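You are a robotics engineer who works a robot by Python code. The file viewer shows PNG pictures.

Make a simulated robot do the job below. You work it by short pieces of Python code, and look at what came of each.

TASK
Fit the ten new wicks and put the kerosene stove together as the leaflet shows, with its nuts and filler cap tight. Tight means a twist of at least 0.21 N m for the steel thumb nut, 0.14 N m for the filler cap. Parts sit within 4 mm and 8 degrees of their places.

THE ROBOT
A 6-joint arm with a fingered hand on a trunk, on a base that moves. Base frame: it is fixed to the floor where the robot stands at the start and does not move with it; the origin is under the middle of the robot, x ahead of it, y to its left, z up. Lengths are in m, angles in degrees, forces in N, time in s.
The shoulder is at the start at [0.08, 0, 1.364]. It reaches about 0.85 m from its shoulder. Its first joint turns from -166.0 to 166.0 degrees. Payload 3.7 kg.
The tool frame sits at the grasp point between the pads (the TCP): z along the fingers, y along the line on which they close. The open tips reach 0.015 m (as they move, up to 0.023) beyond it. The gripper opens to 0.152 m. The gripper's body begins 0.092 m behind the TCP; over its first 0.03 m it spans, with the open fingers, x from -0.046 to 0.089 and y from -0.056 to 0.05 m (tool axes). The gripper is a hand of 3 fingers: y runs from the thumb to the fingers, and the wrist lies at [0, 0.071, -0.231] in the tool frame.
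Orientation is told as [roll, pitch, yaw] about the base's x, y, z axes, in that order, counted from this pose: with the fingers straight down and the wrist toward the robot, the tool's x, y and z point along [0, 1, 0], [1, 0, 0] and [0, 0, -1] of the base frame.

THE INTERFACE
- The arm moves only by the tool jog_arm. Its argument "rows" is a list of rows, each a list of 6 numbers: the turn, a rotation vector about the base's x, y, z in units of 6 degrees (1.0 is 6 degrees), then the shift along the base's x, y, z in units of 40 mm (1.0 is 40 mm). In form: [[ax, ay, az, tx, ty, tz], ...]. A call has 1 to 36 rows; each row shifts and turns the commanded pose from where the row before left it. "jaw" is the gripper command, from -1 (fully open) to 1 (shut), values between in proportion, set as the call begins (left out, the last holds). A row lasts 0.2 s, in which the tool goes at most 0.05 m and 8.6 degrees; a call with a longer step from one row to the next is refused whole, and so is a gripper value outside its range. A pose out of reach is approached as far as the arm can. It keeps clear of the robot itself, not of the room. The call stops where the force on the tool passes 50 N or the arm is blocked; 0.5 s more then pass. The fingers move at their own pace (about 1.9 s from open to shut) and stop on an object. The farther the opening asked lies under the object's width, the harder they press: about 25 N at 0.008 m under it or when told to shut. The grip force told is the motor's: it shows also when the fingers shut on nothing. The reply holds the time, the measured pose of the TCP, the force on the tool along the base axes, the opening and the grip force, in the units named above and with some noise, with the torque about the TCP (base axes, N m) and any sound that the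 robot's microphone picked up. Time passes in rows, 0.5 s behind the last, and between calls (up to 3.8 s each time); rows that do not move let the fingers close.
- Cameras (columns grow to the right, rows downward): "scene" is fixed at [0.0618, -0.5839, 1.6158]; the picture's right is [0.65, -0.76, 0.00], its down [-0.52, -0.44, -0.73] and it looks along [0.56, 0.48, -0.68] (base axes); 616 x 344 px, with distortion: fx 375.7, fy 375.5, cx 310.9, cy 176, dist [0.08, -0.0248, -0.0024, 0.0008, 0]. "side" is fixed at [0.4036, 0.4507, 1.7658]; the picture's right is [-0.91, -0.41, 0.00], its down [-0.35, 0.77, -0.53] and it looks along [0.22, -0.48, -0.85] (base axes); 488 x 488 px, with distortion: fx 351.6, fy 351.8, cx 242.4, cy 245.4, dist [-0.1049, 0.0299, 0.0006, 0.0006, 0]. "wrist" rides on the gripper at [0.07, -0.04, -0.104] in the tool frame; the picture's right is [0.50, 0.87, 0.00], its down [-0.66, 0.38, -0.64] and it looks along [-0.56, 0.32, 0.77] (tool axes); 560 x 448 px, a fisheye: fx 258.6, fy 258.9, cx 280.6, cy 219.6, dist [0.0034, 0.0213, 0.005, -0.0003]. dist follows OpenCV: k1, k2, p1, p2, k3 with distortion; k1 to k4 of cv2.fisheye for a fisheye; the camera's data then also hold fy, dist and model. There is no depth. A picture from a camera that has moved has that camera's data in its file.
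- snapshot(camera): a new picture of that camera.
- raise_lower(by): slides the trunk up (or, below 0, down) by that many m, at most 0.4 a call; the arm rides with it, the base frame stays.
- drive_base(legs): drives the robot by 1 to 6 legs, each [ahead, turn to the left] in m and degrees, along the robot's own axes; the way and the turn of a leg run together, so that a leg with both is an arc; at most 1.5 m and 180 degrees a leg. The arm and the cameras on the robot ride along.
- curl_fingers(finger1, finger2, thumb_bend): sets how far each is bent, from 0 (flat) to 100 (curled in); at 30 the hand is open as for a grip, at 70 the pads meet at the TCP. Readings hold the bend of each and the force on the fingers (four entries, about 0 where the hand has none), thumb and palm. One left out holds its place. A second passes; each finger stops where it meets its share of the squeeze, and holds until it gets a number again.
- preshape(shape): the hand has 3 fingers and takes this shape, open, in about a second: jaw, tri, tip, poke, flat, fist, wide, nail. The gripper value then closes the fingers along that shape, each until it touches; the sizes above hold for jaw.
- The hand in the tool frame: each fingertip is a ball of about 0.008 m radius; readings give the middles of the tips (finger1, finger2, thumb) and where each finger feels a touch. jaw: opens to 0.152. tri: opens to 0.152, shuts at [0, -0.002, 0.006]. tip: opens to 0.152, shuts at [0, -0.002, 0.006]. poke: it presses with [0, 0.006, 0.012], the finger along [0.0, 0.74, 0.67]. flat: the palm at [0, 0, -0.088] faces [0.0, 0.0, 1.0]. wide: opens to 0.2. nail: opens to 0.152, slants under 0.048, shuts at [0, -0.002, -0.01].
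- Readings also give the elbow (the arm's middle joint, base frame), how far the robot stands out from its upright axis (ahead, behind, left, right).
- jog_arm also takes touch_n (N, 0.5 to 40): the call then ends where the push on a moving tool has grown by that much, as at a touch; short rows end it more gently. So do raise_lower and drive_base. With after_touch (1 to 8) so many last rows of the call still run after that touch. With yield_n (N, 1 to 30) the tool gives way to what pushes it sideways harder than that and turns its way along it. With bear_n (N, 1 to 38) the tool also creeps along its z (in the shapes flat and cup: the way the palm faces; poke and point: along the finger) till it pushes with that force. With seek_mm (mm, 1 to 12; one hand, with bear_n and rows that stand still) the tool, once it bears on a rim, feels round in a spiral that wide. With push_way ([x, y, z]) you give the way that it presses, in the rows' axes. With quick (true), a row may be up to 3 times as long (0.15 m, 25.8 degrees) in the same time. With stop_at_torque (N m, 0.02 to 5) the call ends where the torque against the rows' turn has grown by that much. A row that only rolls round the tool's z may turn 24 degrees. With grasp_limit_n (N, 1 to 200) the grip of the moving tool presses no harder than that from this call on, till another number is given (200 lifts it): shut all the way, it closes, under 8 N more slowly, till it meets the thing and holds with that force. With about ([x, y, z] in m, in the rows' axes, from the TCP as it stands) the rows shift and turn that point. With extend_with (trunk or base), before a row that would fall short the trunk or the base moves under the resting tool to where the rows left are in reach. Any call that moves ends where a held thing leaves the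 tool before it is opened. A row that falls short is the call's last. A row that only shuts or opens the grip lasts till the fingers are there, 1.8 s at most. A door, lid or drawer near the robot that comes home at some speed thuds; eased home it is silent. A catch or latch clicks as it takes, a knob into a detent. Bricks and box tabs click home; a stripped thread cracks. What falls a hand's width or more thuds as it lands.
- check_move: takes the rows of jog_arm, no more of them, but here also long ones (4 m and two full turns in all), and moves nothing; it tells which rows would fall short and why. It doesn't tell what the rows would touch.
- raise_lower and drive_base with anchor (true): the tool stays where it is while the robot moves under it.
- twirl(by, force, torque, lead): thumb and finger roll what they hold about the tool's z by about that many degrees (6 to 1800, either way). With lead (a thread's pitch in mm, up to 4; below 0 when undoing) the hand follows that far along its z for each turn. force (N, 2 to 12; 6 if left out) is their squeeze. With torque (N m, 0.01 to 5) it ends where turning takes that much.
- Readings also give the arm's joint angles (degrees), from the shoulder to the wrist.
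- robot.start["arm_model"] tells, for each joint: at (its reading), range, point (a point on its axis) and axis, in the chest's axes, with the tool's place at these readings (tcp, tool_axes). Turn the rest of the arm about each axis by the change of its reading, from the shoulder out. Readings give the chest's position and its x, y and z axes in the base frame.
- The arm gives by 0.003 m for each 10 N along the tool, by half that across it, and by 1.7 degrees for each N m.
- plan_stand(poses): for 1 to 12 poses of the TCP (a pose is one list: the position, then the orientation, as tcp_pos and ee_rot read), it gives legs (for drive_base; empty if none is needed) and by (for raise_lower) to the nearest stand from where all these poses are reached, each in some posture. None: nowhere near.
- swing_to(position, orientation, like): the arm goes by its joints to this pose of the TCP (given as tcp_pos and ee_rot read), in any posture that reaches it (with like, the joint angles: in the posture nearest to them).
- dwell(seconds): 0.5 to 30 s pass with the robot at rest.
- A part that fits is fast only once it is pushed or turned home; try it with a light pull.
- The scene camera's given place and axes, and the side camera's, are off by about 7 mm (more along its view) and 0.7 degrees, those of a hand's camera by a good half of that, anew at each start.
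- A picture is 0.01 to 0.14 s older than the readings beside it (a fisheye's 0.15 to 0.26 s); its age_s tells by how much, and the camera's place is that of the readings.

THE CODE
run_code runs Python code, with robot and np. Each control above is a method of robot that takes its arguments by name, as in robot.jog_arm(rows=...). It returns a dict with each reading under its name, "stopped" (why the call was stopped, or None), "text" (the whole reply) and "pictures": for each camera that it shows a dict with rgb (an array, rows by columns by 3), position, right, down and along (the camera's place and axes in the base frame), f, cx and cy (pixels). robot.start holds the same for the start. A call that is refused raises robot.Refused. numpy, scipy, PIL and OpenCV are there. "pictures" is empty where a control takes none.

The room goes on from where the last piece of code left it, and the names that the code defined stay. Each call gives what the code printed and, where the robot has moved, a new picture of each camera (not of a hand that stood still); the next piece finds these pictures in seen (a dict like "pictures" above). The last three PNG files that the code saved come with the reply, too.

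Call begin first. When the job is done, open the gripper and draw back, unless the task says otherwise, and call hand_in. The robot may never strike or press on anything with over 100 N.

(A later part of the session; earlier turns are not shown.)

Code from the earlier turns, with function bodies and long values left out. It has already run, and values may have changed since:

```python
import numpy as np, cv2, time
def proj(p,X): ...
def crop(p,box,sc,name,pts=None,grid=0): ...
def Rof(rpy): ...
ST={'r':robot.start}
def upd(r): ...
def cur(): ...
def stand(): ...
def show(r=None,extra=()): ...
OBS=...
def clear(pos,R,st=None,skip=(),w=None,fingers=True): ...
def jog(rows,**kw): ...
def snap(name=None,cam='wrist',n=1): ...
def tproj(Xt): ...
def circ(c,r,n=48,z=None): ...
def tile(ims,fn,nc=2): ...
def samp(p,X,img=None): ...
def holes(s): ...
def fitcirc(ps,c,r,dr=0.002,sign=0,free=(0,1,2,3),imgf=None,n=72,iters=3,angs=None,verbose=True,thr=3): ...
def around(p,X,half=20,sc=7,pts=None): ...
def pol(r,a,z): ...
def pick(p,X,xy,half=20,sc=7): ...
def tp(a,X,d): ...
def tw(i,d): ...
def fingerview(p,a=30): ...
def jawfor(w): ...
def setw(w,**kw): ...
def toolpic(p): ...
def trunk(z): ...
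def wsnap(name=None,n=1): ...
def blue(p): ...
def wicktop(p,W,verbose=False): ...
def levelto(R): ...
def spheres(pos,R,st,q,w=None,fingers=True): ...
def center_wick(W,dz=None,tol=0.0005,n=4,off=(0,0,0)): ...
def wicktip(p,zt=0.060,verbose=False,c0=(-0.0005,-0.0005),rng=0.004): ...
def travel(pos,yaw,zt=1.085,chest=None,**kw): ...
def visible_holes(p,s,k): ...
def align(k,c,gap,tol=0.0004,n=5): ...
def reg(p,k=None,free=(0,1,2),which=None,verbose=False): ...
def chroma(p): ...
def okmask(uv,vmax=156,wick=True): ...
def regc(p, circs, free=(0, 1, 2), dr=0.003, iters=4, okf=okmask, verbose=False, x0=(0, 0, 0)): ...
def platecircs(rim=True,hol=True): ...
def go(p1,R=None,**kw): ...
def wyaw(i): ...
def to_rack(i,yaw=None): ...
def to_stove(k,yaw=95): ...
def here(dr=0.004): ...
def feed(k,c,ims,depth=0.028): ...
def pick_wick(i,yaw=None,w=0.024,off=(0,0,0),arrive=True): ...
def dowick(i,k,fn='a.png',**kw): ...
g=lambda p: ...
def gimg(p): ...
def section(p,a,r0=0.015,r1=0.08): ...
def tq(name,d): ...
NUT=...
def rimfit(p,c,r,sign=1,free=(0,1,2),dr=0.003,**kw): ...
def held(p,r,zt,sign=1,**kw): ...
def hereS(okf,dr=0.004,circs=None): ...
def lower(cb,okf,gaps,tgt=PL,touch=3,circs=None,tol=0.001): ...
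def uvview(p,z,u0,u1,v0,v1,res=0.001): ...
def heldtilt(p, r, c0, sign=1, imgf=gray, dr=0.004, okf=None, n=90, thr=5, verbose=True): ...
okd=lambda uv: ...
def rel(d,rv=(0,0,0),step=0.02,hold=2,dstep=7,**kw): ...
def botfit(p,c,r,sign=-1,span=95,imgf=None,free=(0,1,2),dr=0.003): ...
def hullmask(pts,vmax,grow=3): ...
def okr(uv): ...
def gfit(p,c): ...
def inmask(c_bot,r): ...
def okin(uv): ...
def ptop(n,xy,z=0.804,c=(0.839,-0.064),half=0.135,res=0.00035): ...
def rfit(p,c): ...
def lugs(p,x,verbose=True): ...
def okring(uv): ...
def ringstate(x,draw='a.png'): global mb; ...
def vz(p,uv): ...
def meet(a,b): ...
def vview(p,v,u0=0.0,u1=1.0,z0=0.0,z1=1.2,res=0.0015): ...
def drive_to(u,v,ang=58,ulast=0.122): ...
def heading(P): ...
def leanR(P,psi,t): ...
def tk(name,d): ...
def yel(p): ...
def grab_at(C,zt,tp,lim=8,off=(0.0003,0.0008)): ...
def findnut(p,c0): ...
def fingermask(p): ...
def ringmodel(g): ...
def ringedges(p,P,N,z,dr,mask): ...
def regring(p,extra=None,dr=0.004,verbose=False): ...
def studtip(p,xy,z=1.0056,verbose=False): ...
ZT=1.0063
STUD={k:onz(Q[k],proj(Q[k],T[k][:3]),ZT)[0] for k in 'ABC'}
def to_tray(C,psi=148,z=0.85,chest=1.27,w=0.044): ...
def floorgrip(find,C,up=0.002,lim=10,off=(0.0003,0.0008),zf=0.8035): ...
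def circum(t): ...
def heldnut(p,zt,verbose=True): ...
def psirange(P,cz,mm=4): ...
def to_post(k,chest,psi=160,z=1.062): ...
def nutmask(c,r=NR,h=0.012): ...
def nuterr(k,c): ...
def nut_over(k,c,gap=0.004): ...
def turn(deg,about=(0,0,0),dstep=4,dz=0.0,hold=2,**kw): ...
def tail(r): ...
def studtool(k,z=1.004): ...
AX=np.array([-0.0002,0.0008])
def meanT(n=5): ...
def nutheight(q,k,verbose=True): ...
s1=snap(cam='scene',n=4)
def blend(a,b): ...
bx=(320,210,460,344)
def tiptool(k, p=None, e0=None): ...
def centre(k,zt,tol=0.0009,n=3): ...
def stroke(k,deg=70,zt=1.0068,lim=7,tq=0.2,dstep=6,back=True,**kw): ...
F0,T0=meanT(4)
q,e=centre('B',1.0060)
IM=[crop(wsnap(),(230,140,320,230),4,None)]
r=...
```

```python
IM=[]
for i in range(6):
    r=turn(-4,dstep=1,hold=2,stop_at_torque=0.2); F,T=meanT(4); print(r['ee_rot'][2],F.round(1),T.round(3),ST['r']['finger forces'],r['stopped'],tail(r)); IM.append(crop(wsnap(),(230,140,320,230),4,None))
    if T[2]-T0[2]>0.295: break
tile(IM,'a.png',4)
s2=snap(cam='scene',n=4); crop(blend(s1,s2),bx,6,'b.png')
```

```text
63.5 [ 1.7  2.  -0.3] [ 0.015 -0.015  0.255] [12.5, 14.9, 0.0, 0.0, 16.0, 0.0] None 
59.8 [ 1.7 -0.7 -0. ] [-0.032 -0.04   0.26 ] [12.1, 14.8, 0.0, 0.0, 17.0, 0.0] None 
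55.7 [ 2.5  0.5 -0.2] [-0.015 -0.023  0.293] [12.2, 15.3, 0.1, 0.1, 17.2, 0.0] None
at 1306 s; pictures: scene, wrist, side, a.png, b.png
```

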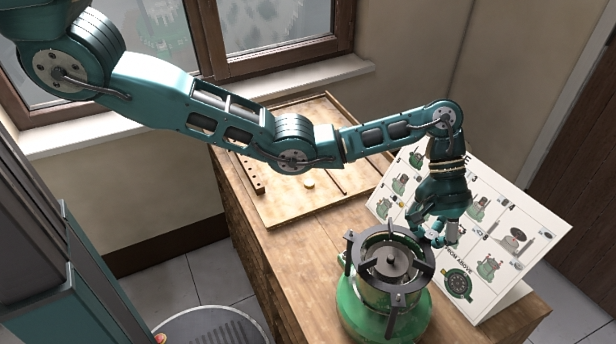

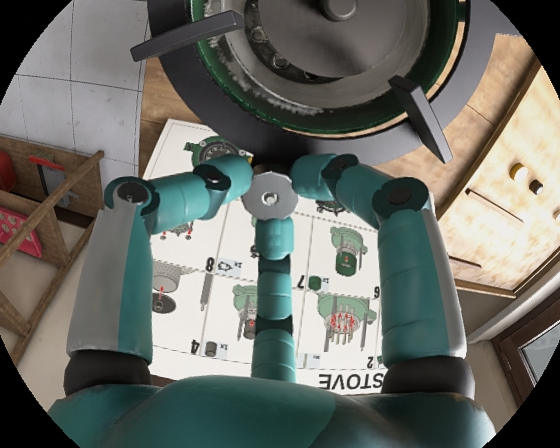

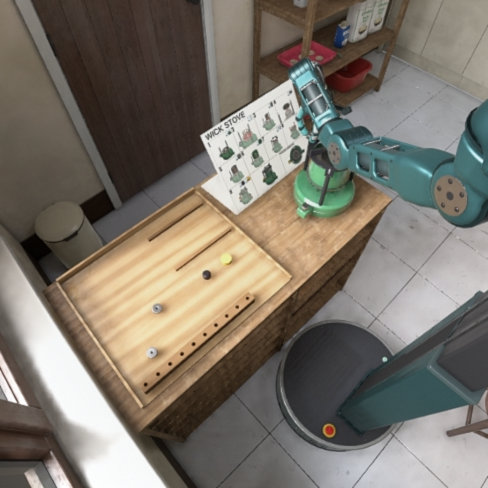

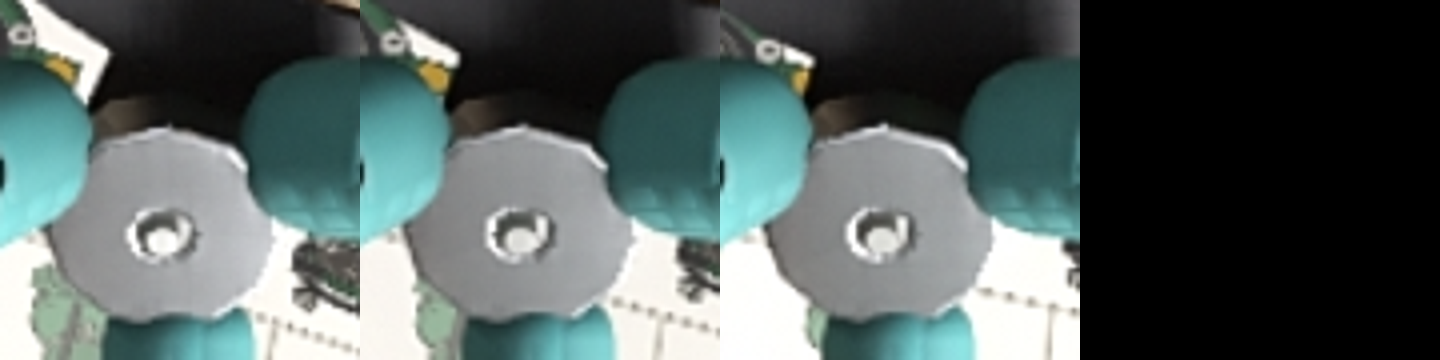

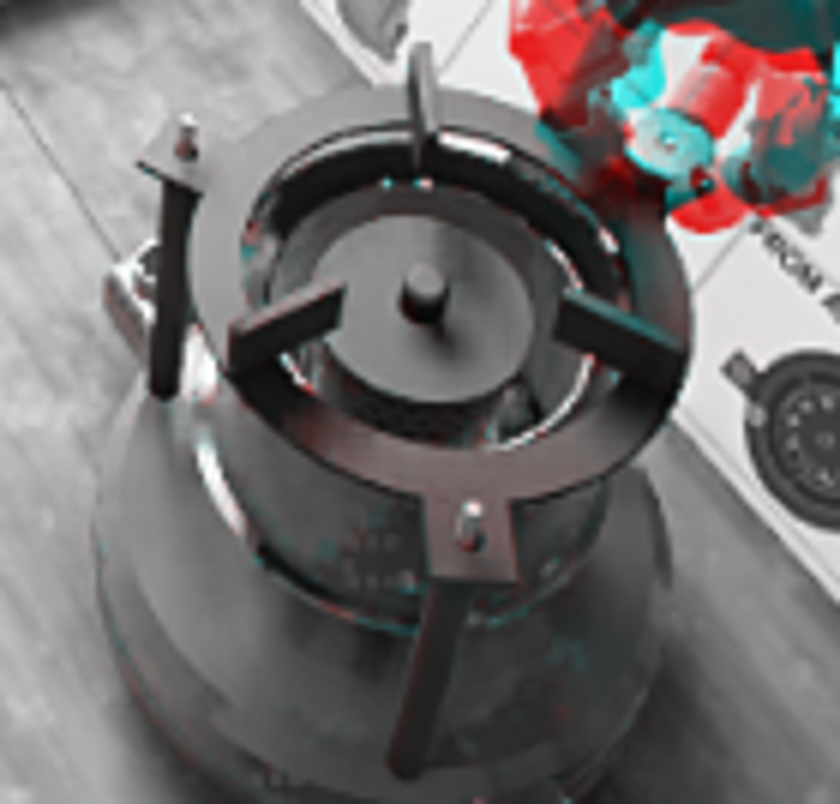

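```python
TORQ={'B':0.29}
setw(0.04); rel([0,0,0.05],step=0.012); p=wsnap('nutB_done',n=2)
NZ=0.8045; NR=0.0142; NH=0.015
OBS['pB']=(STUD['B'][0],STUD['B'][1],0.015,1.007)
go(np.r_[STUD['B'][:2],1.08],[0,0,100],hold=0)
C=NUT['C'].copy(); C[2]=NZ; st=stand()
for cz in (1.15,1.2,1.25): print(cz,clear(np.r_[C[:2],0.803],Rof([0,0,heading(C)+152]),[st[0],st[1],st[2],cz],skip=('table',)))
to_tray(C,psi=152,chest=1.21); show(extra=('chest position',))
C=floorgrip(findnut,C,up=0.0025); pa=wsnap(n=2); z0=(pa['tp'][2]+cur()[0][2])/2
c=heldnut(pa,z0-NZ); rel([0,0,0.01],step=0.005); pb=wsnap(n=2); c=heldnut(pb,z0-NZ); show(extra=('finger forces',))
tile([crop(p,(220,100,330,210),5,None)]+[crop(q,(220,130,330,240),5,None,tproj(np.vstack([circ(c,NR,24),circ(c+[0,0,0.012],NR,24)]))) for q in (pa,pb)],'a.png',3)
```

```text
1.15 (np.float64(22.036567334769842), 0.057546621879671744, 'rack:4', array([ -44.526 ,   52.8333,    0.    ,   58.3476,  -20.1871,  -76.4309, -149.9634]))
1.2 (np.float64(25.28289654810189), 0.09167755016308411, 'rack:22', array([ -44.526 ,   50.8246,    0.    ,   51.5907,  -21.1753,  -68.2278, -146.7171]))
1.25 (np.float64(29.987410581576768), 0.09167755016308411, 'rack:22', array([ -44.526 ,   51.0323,    0.    ,   40.2871,  -23.3141,  -57.9514, -142.0126]))
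t 1319.8 tcp [0.7994, 0.2042, 0.8505] [-0.1, 0.0, 172.4] F [-0.2, -0.2, -0.8] T [-0.03, 0.04, 0.01] w 0.0421 g 0.1 q [-44.2, 51.4, 0.0, 58.0, -20.0, -74.6, -149.6] stop: None ('chest position', [0.1525, 0.0234, 1.2133])
circ [0.7992 0.2056 0.8045 0.014 ] n 72 med 0.215
circ [0.799  0.2057 0.8045 0.0035] n 72 med 0.056
  off [0.1 1.2] z 0.8491 tilt [-0.1  0.   0. ]
circ [0.7992 0.2066 0.8045 0.0143] n 72 med 0.235
circ [0.799  0.2068 0.8045 0.0035] n 72 med 0.117
  off [ 0.1 -0.7] z 0.8269 tilt [-0.1  0.   0. ]
  floor [0.7992, 0.2059, 0.8051] touch [0.1, 0.5, 0.0, 0.0, 0.0, 0.0]
t 1325.9 tcp [0.8007, 0.2068, 0.8067] [-0.1, 0.0, 172.4] F [-0.1, -0.3, -1.1] T [0.0, -0.03, -0.01] w 0.023 g 9.9 q [-44.4, 50.3, 0.0, 50.8, -21.2, -66.7, -146.3] stop: None ('finger forces', [9.5, 8.9, 0.0, 0.0, 9.0, 0.1]) ('mean force', [0.33, -0.12, -0.34]) ('fingertips', [[0.019, 0.0115, 0.0057], [-0.0177, 0.0103, 0.0059], [0.0002, -0.0182, 0.0058]])
  hole [0.42 3.69 2.25 3.69] outer [ 0.73  3.52  2.25 14.53] tips [0.9 2.1]
  hole [0.36 3.68 2.25 3.76] outer [ 0.69  3.55  2.25 14.43] tips [0.9 2.1]
t 1326.8 tcp [0.7996, 0.2057, 0.8161] [-0.2, 0.0, 172.4] F [-0.1, 0.9, -0.5] T [0.02, 0.02, -0.03] w 0.023 g 10.0 q [-44.4, 50.3, 0.0, 52.7, -20.9, -68.6, -147.1] stop: None ('finger forces', [9.6, 9.0, 0.0, 0.0, 9.1, 0.1])
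at 1327 s; pictures: scene, wrist, side, a.png
```

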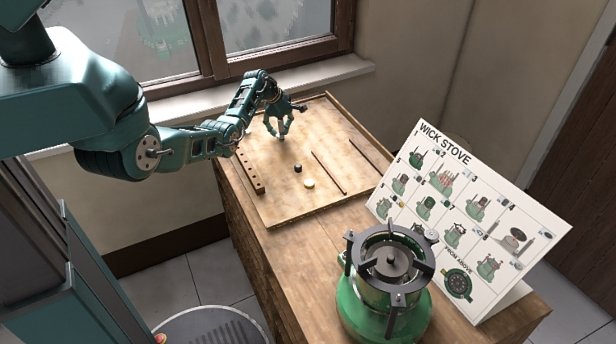

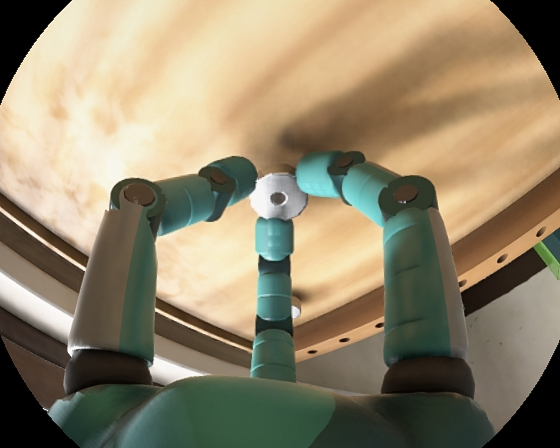

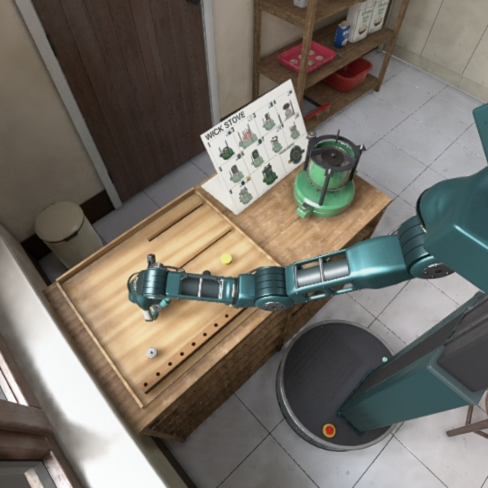

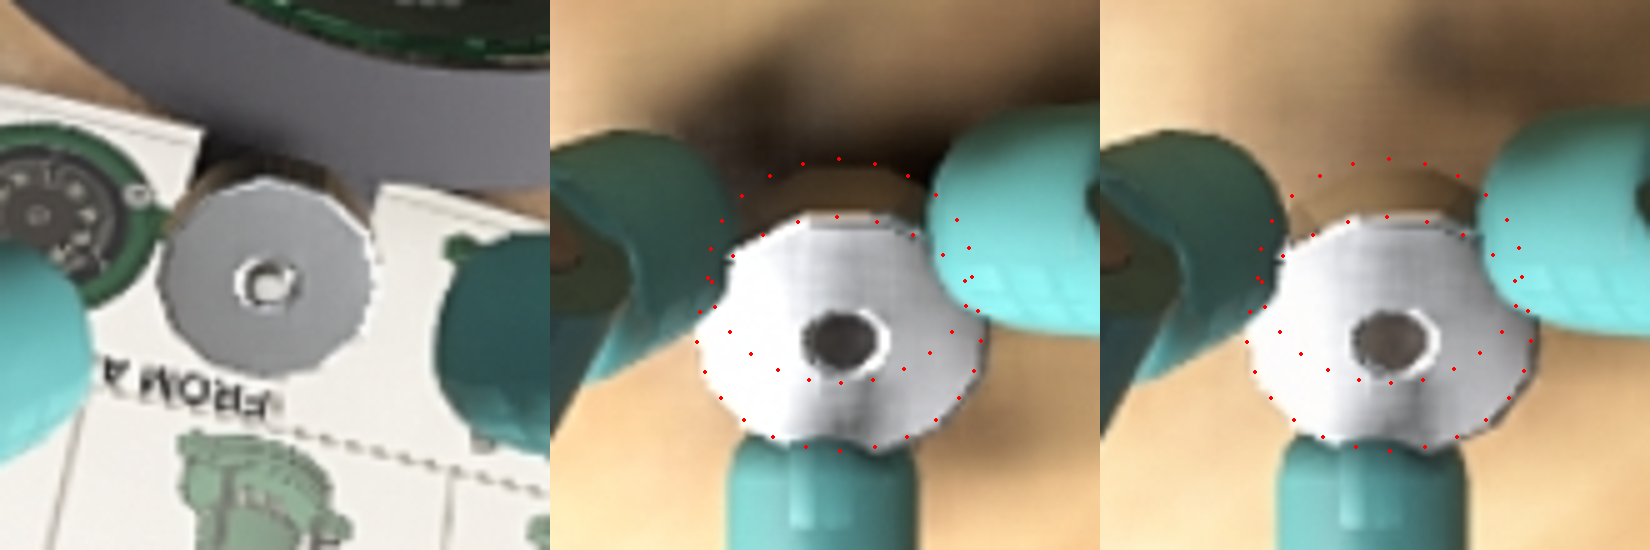

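```python
def nuterr(k,c,x0=None):
    p=wsnap(); q=regring(p,nutmask(c),dr=0.005)
    if q['nedge']<18 or q['med']>0.45 or np.linalg.norm(q['shift'])>0.005: raise RuntimeError('registration %s %s %s'%(q['nedge'],q['med'],q['shift']))
    return q,STUD[k]-(q['tp']+q['tR']@(c+[0,0,NH]))
to_post('C',1.47); show(extra=('finger forces','chest position'))
p=wsnap(n=2); c2=heldnut(p,c[2]); q=regring(p,nutmask(c),verbose=True); s=studtip(q,STUD['C'],ZT,True); print((s[:3]-STUD['C'])*1000)
crop(p,(160,60,400,260),4.5,'a.png',np.vstack([q['edge'],proj(q,circ(s[:3],s[3],8)),tproj(np.vstack([circ(c,NR,24),circ(c,0.0036,10)]))]))
```

```text
t 1338.9 tcp [0.4147, -0.4748, 1.0629] [0.3, 0.1, 91.7] F [-1.1, -0.1, -0.6] T [-0.01, 0.01, 0.0] w 0.0231 g 10.5 q [44.2, 29.4, 0.0, 91.4, -15.1, -83.4, -160.2] stop: None ('finger forces', [10.7, 9.1, 0.1, 0.1, 8.5, 0.0]) ('chest position', [0.1521, 0.024, 1.4702])
  hole [0.15 4.32 2.25 3.63] outer [ 0.63  5.02  2.25 13.81] tips [0.6 1.9]
ring shift [ 0.27  1.1  -0.2 ] n 28 med 0.057
circ [ 0.4149 -0.4766  1.0063  0.0022] n 36 med 0.13
[-0.1254 -0.2109  0.    ]
at 1339 s; pictures: scene, wrist, side, a.png
```

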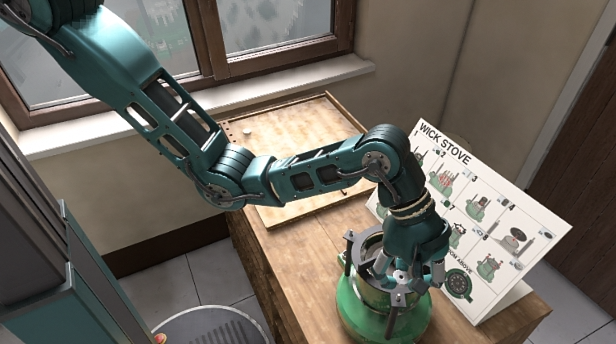

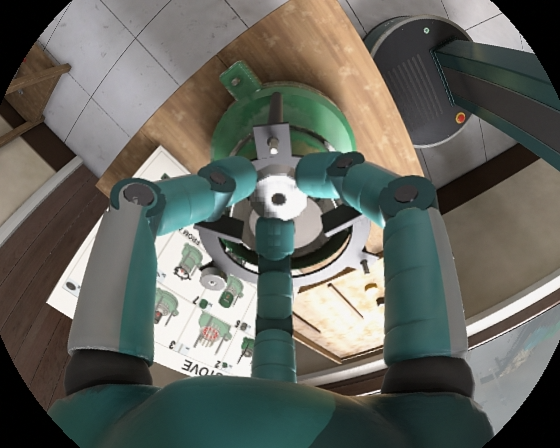

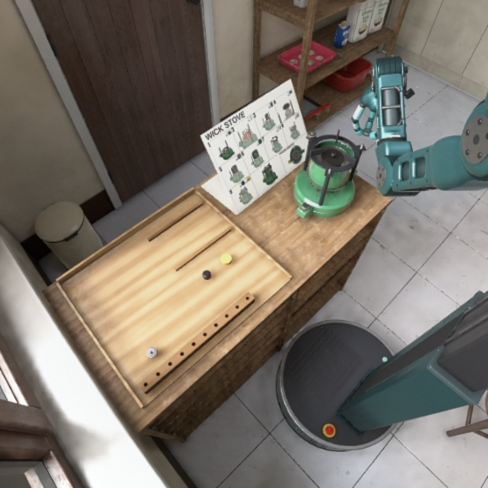

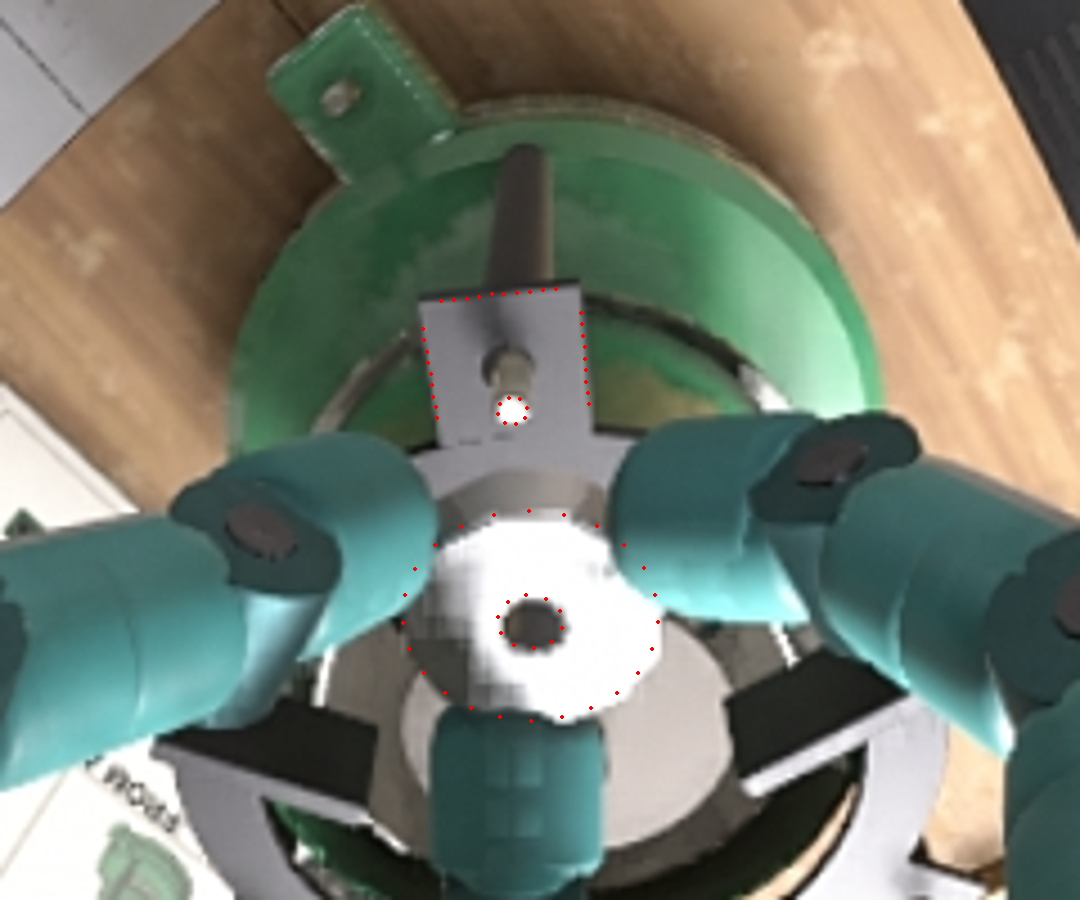

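```python
go(np.r_[STUD['C'][:2],1.060],[0,0,32]); p=wsnap(n=2); c2=heldnut(p,c[2])
q=regring(p,nutmask(c),verbose=True); s=studtip(q,STUD['C'],ZT,True); print((s[:3]-STUD['C'])*1000)
crop(p,(60,0,460,260),3,'a.png',np.vstack([q['edge'],proj(q,circ(s[:3],s[3],8)),tproj(np.vstack([circ(c2,NR,24),circ(c2,0.0036,10)]))]))
```

```text
hole [0.47 4.1  2.25 3.32] outer [ 0.56  4.26  2.25 14.75] tips [0.4 1.8]
ring shift [ 1.48  0.54 -1.03] n 107 med 0.145
circ [ 0.4122 -0.4726  1.0063  0.0013] n 36 med 0.153
[-2.8053  3.7555  0.    ]
at 1342 s; pictures: scene, wrist, side, a.png
```

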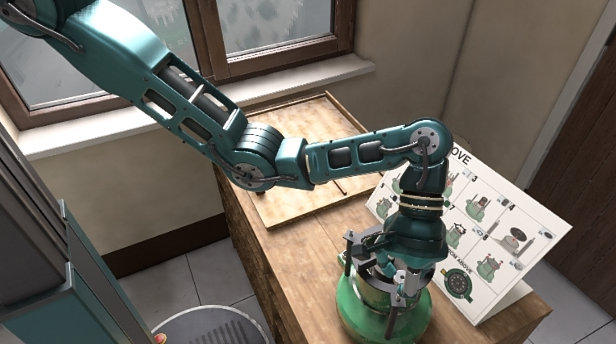

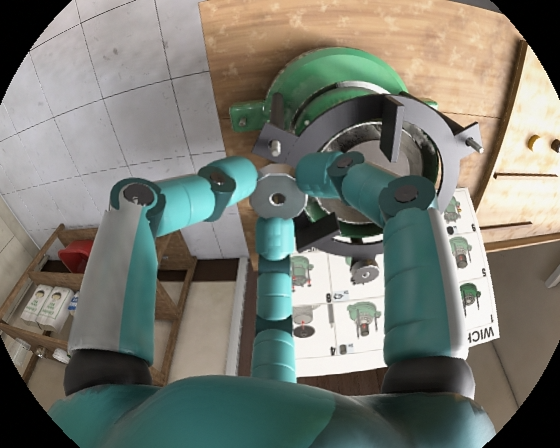

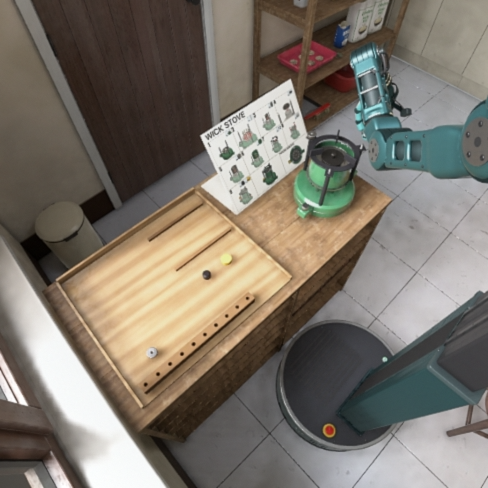

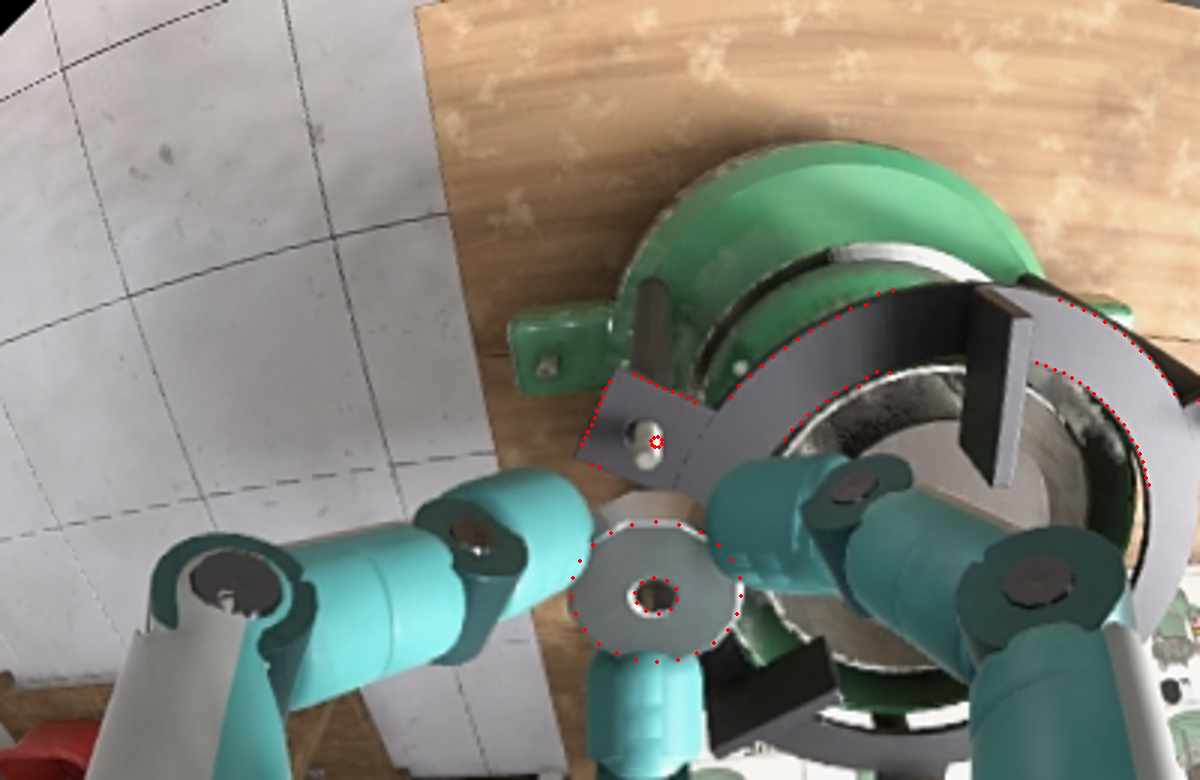

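```python
im0=crop(p,(245,120,305,180),7,None,proj(q,np.vstack([circ(STUD['C'],0.0022,10),circ(STUD['C']-[0,0,0.016],0.003,10)])))
c=np.array([0.00045,0.0041,c[2]])
q,d=nut_over('C',c)
r=rel([d[0]*.5,d[1]*.5,-0.021],step=0.002,touch_n=2.5,hold=0); show(extra=('finger forces',))
r=upd(robot.dwell(seconds=0.6)); print(r['mean force'],r['torque'])
q,d=nuterr('C',c); print(d*1000); tile([im0,crop(q,(230,140,320,230),6,None)],'a.png')
```

```text
d [ -1.   -1.8 -38.5] 108 0.14 tilt [0.  0.1 0. ]
  d [  0.9  -0.3 -13.2] 81 0.12 tilt [0.  0.1 0. ]
  d [ 0.4  1.  -3.5] 73 0.12 tilt [0.  0.1 0. ]
  d [-0.5 -1.  -4.3] 73 0.13 tilt [0.  0.1 0. ]
  d [-0.3  0.7 -4.8] 76 0.1 tilt [0.  0.1 0. ]
  d [-0.6 -0.5 -3. ] 74 0.11 tilt [0.  0.1 0. ]
  d [ 0.3  0.3 -5.3] 76 0.15 tilt [0.  0.1 0. ]
t 1352.4 tcp [0.4126, -0.4773, 1.0174] [-0.1, -0.1, 32.4] F [0.0, -2.2, -1.6] T [-0.01, -0.03, 0.04] w 0.0228 g 9.6 q [39.8, 37.6, 0.0, 65.7, -40.4, -98.2, -100.8] stop: stopped in row 9: the force on the tool changed by as much as was asked; the commanded pose now lies on the row's line, as far along as the tool got ('finger forces', [9.3, 9.5, 0.2, 0.0, 8.5, 0.0])
[0.38, -2.15, -0.81] [-0.03, -0.01, -0.01]
[-0.3362 -0.6747  8.0091]
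at 1353 s; pictures: scene, wrist, side, a.png
```

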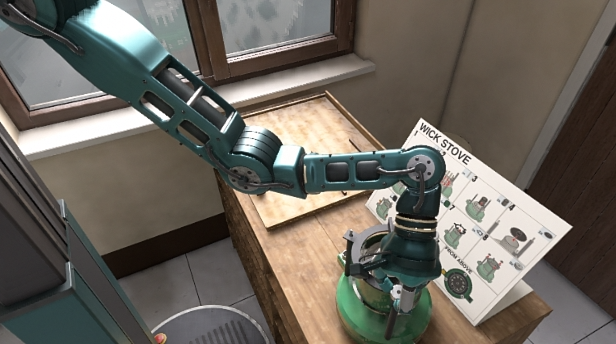

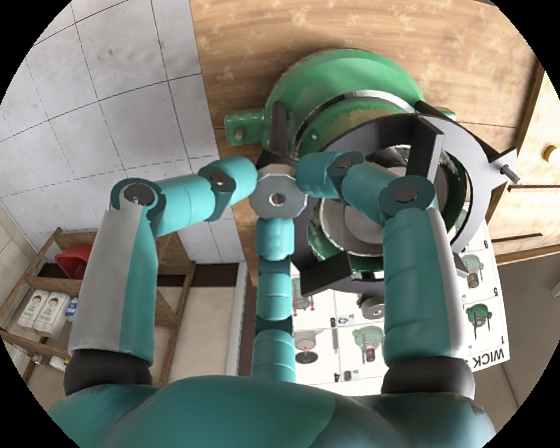

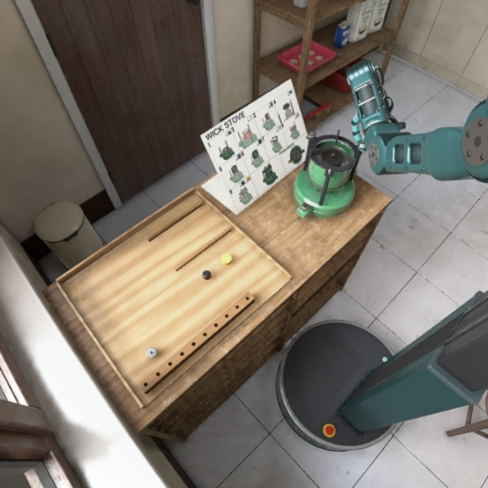

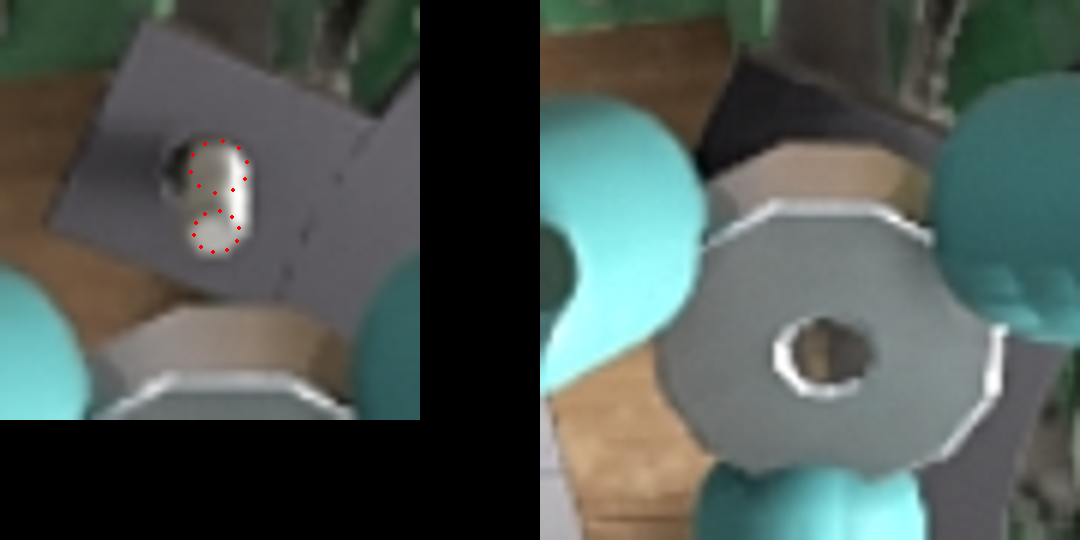

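```python
def slide_home(k,c,tries=4):
    for it in range(tries):
        r=upd(robot.dwell(seconds=0.6)); F=np.array(r['mean force']); lat=np.clip(F[:2]*0.0004,-0.001,0.001)
        q,d=nuterr(k,c); print('  depth',(d*1000).round(1),'F',F)
        if d[2]>0.0108: break
        r=rel([lat[0],lat[1],-(0.0155-d[2])],step=0.0015,touch_n=3,hold=0); print('  ',r['tcp_pos'],r['stopped'] and 'touch',r['contact_force'])
    return q,d
q,d=slide_home('C',c); crop(q,(230,140,320,230),6,'a.png')
```

```text
depth [-0.4 -0.8  8.2] F [ 0.66 -2.58 -0.52]
   [0.4127, -0.4778, 1.0111] touch [1.0, -1.0, 1.0]
  depth [-0.2 -0.3 13.7] F [ 1.43 -1.78  0.91]
at 1356 s; pictures: scene, wrist, side, a.png
```

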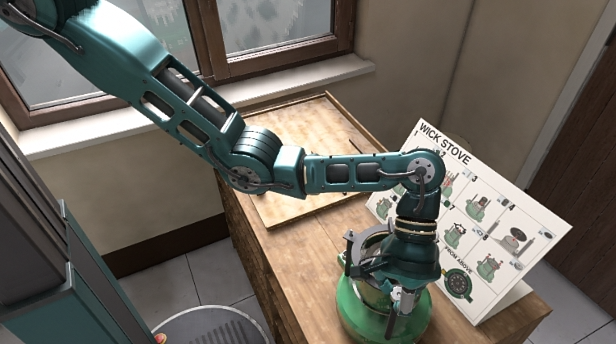

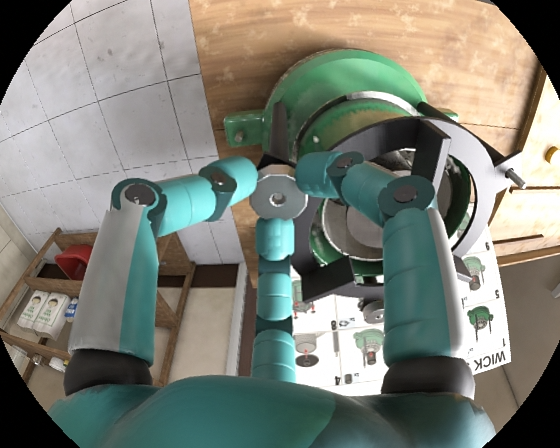

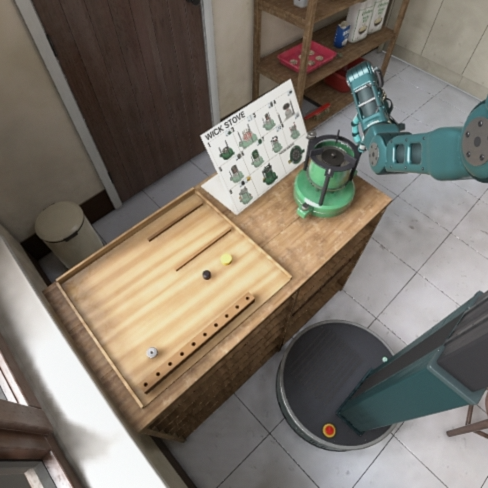

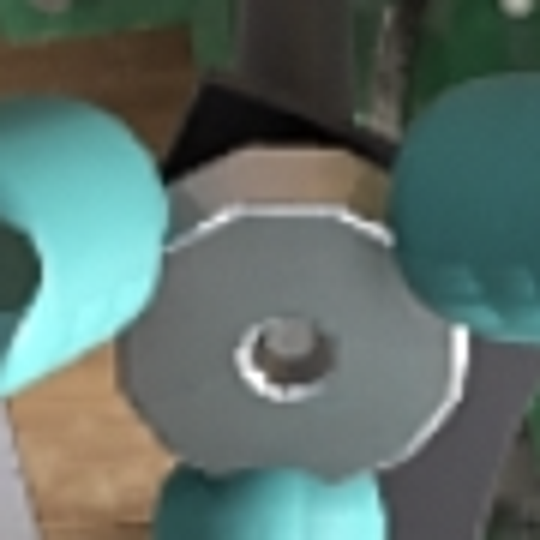

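```python
ab=cur()[1]@np.r_[c[:2]-AX,0]; ab[2]=0
r=turn(-22,ab,dstep=4,bear_n=2.5,stop_at_torque=0.25); show(extra=('mean force','finger forces')); print(tail(r))
setw(0.040); q,e=centre('C',1.0085); print(e*1000); IM=[crop(q,(230,140,320,230),4,None,tproj(circ(e,0.0022,8)))]
hd=heading(STUD['C']); turn(hd+160-ST['r']['ee_rot'][2],dstep=8,hold=3)
for i in range(3):
    ok,ims=stroke('C',deg=80,zt=1.008,**({'bear_n':2.5} if i==0 else {})); IM+=ims
    if not ok: break
tile(IM,'a.png',4)
```

```text
t 1358.1 tcp [0.411, -0.4778, 1.0108] [-0.3, 0.1, 10.2] F [2.5, -1.5, 2.9] T [-0.02, 0.01, 0.01] w 0.0227 g 9.6 q [40.2, 43.6, 0.0, 52.7, -39.6, -106.6, -79.4] stop: None ('mean force', [2.34, -2.0, 1.99]) ('finger forces', [9.9, 10.1, 0.0, 0.1, 8.5, 0.0])

[ 0.15    0.95   -0.0043]
e [-1.1  2.   1.1] yaw 92->12 z 1.0077 F [2.11, -1.87, 2.6] T [-0.03, -0.04, 0.05] ff [5.0, 7.3, 0.0, 0.1, 6.0, 0.0] | None 
e [0.4 0.8 1.8] yaw 92->12 z 1.0085 F [2.75, -2.9, 0.07] T [-0.01, -0.01, 0.05] ff [5.6, 6.6, 0.0, 0.1, 6.3, 0.0] | None 
e [-0.5  1.2  2.8] yaw 92->12 z 1.0092 F [0.12, -2.53, 0.79] T [-0.04, -0.01, 0.04] ff [6.8, 5.6, 0.0, 0.1, 7.8, 0.0] | None
at 1398 s; pictures: scene, wrist, side, a.png
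```

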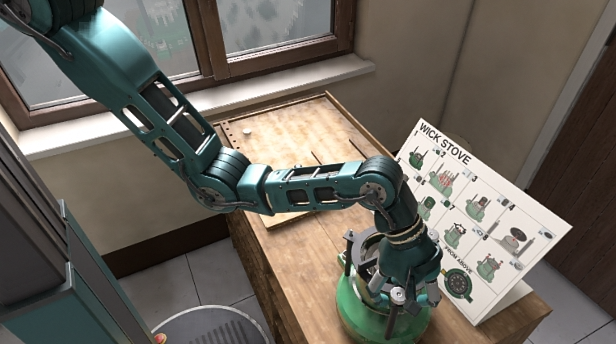

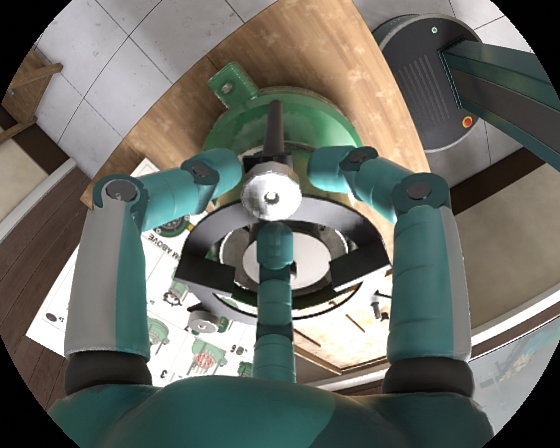

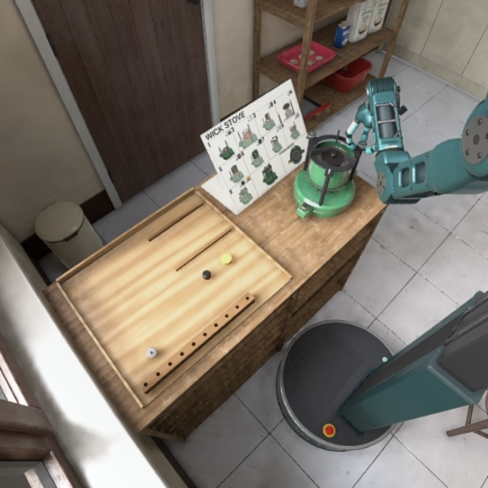

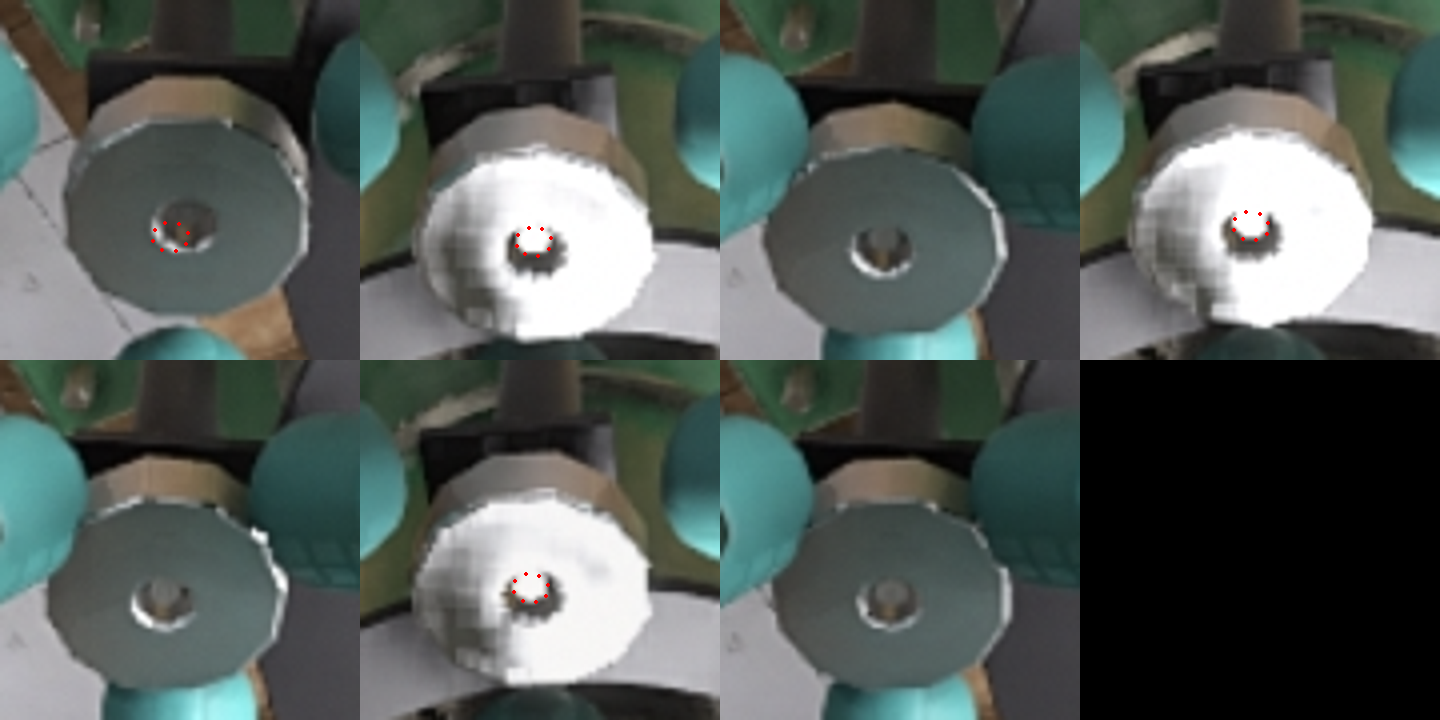

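```python
IM=[]
for i in range(20):
    ok,ims=stroke('C',deg=80,zt=1.0075 if i<6 else 1.0065); IM+=ims[1:]
    if not ok: break
tile(IM[::-1][::2][::-1],'a.png',4)
```

```text
e [0.1 0.2 1.8] yaw 92->12 z 1.0064 F [1.56, -2.11, 0.13] T [-0.03, 0.0, 0.01] ff [5.4, 5.4, 0.0, 0.1, 5.2, 0.1] | None 
e [-0.5  0.8  1.9] yaw 92->12 z 1.0067 F [3.16, 0.61, 0.13] T [-0.03, 0.0, 0.02] ff [6.4, 6.0, 0.1, 0.1, 4.6, 0.0] | None 
e [-0.   0.8  0.2] yaw 92->12 z 1.0078 F [1.96, -3.96, -0.32] T [-0.04, 0.0, 0.04] ff [5.4, 7.3, 0.1, 0.0, 6.9, 0.0] | None 
e [-0.2  0.8  1.1] yaw 92->12 z 1.0073 F [2.01, -3.91, 0.21] T [-0.01, 0.01, 0.04] ff [6.9, 5.8, 0.0, 0.0, 8.0, 0.1] | None 
e [-0.2  0.6  0.9] yaw 92->12 z 1.0078 F [1.31, -0.06, -0.19] T [-0.01, 0.02, 0.0] ff [4.1, 5.8, 0.0, 0.0, 3.0, 0.0] | None 
e [0.3 0.  0.4] yaw 92->12 z 1.0081 F [0.06, 1.12, 0.06] T [0.02, 0.0, 0.03] ff [4.7, 4.1, 0.0, 0.1, 5.4, 0.1] | None 
e [-0.6  1.4  0.6] yaw 91->12 z 1.0068 F [2.98, -2.41, 0.1] T [-0.01, -0.04, 0.03] ff [5.2, 6.8, 0.0, 0.1, 5.2, 0.1] | None 
e [-0.   1.5  0.6] yaw 91->11 z 1.006 F [-2.51, -3.92, 0.2] T [-0.01, -0.04, 0.04] ff [5.2, 5.5, 0.0, 0.0, 7.3, 0.0] | None 
e [ 0.4  1.4 -0.2] yaw 92->12 z 1.006 F [0.64, -3.05, 0.59] T [-0.04, 0.01, 0.06] ff [4.6, 7.9, 0.1, 0.1, 5.2, 0.1] | None 
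e [-0.   1.1 -0.8] yaw 92->12 z 1.0042 F [1.65, -1.97, -0.19] T [0.03, 0.01, 0.01] ff [5.7, 6.3, 0.1, 0.0, 7.1, 0.0] | None 
e [-0.8  0.8  0.1] yaw 91->11 z 1.0055 F [1.6, -3.81, 0.01] T [-0.03, -0.01, 0.0] ff [5.7, 7.5, 0.0, 0.0, 7.5, 0.1] | None 
e [-0.2  0.2 -0.1] yaw 92->12 z 1.0061 F [3.06, -0.74, -0.24] T [0.0, -0.03, 0.0] ff [4.1, 7.2, 0.1, 0.0, 4.6, 0.0] | None 
e [-0.   0.3 -0.7] yaw 92->12 z 1.0061 F [2.89, -1.4, -0.19] T [-0.04, -0.05, 0.02] ff [5.0, 6.5, 0.0, 0.0, 5.7, 0.1] | None 
e [-0.2  0.  -0.7] yaw 92->12 z 1.0067 F [3.38, -2.46, 0.23] T [0.0, -0.03, 0.02] ff [5.2, 7.2, 0.1, 0.0, 7.1, 0.1] | None 
e [-0.6 -0.6  0.1] yaw 92->12 z 1.0056 F [3.33, -0.67, 0.67] T [0.02, -0.04, 0.02] ff [6.4, 5.4, 0.0, 0.0, 5.0, 0.1] | None 
e [-0.5  1.5  0.6] yaw 92->12 z 1.0061 F [1.86, 2.0, -0.06] T [0.0, -0.01, 0.12] ff [6.0, 7.0, 0.0, 0.0, 4.3, 0.0] | None 
e [-0.3  0.5 -0.3] yaw 92->12 z 1.0066 F [2.16, -1.12, 0.5] T [-0.05, -0.02, 0.21] ff [5.0, 7.7, 0.1, 0.0, 8.2, 0.0] | None
at 1574 s; pictures: scene, wrist, side, a.png
```

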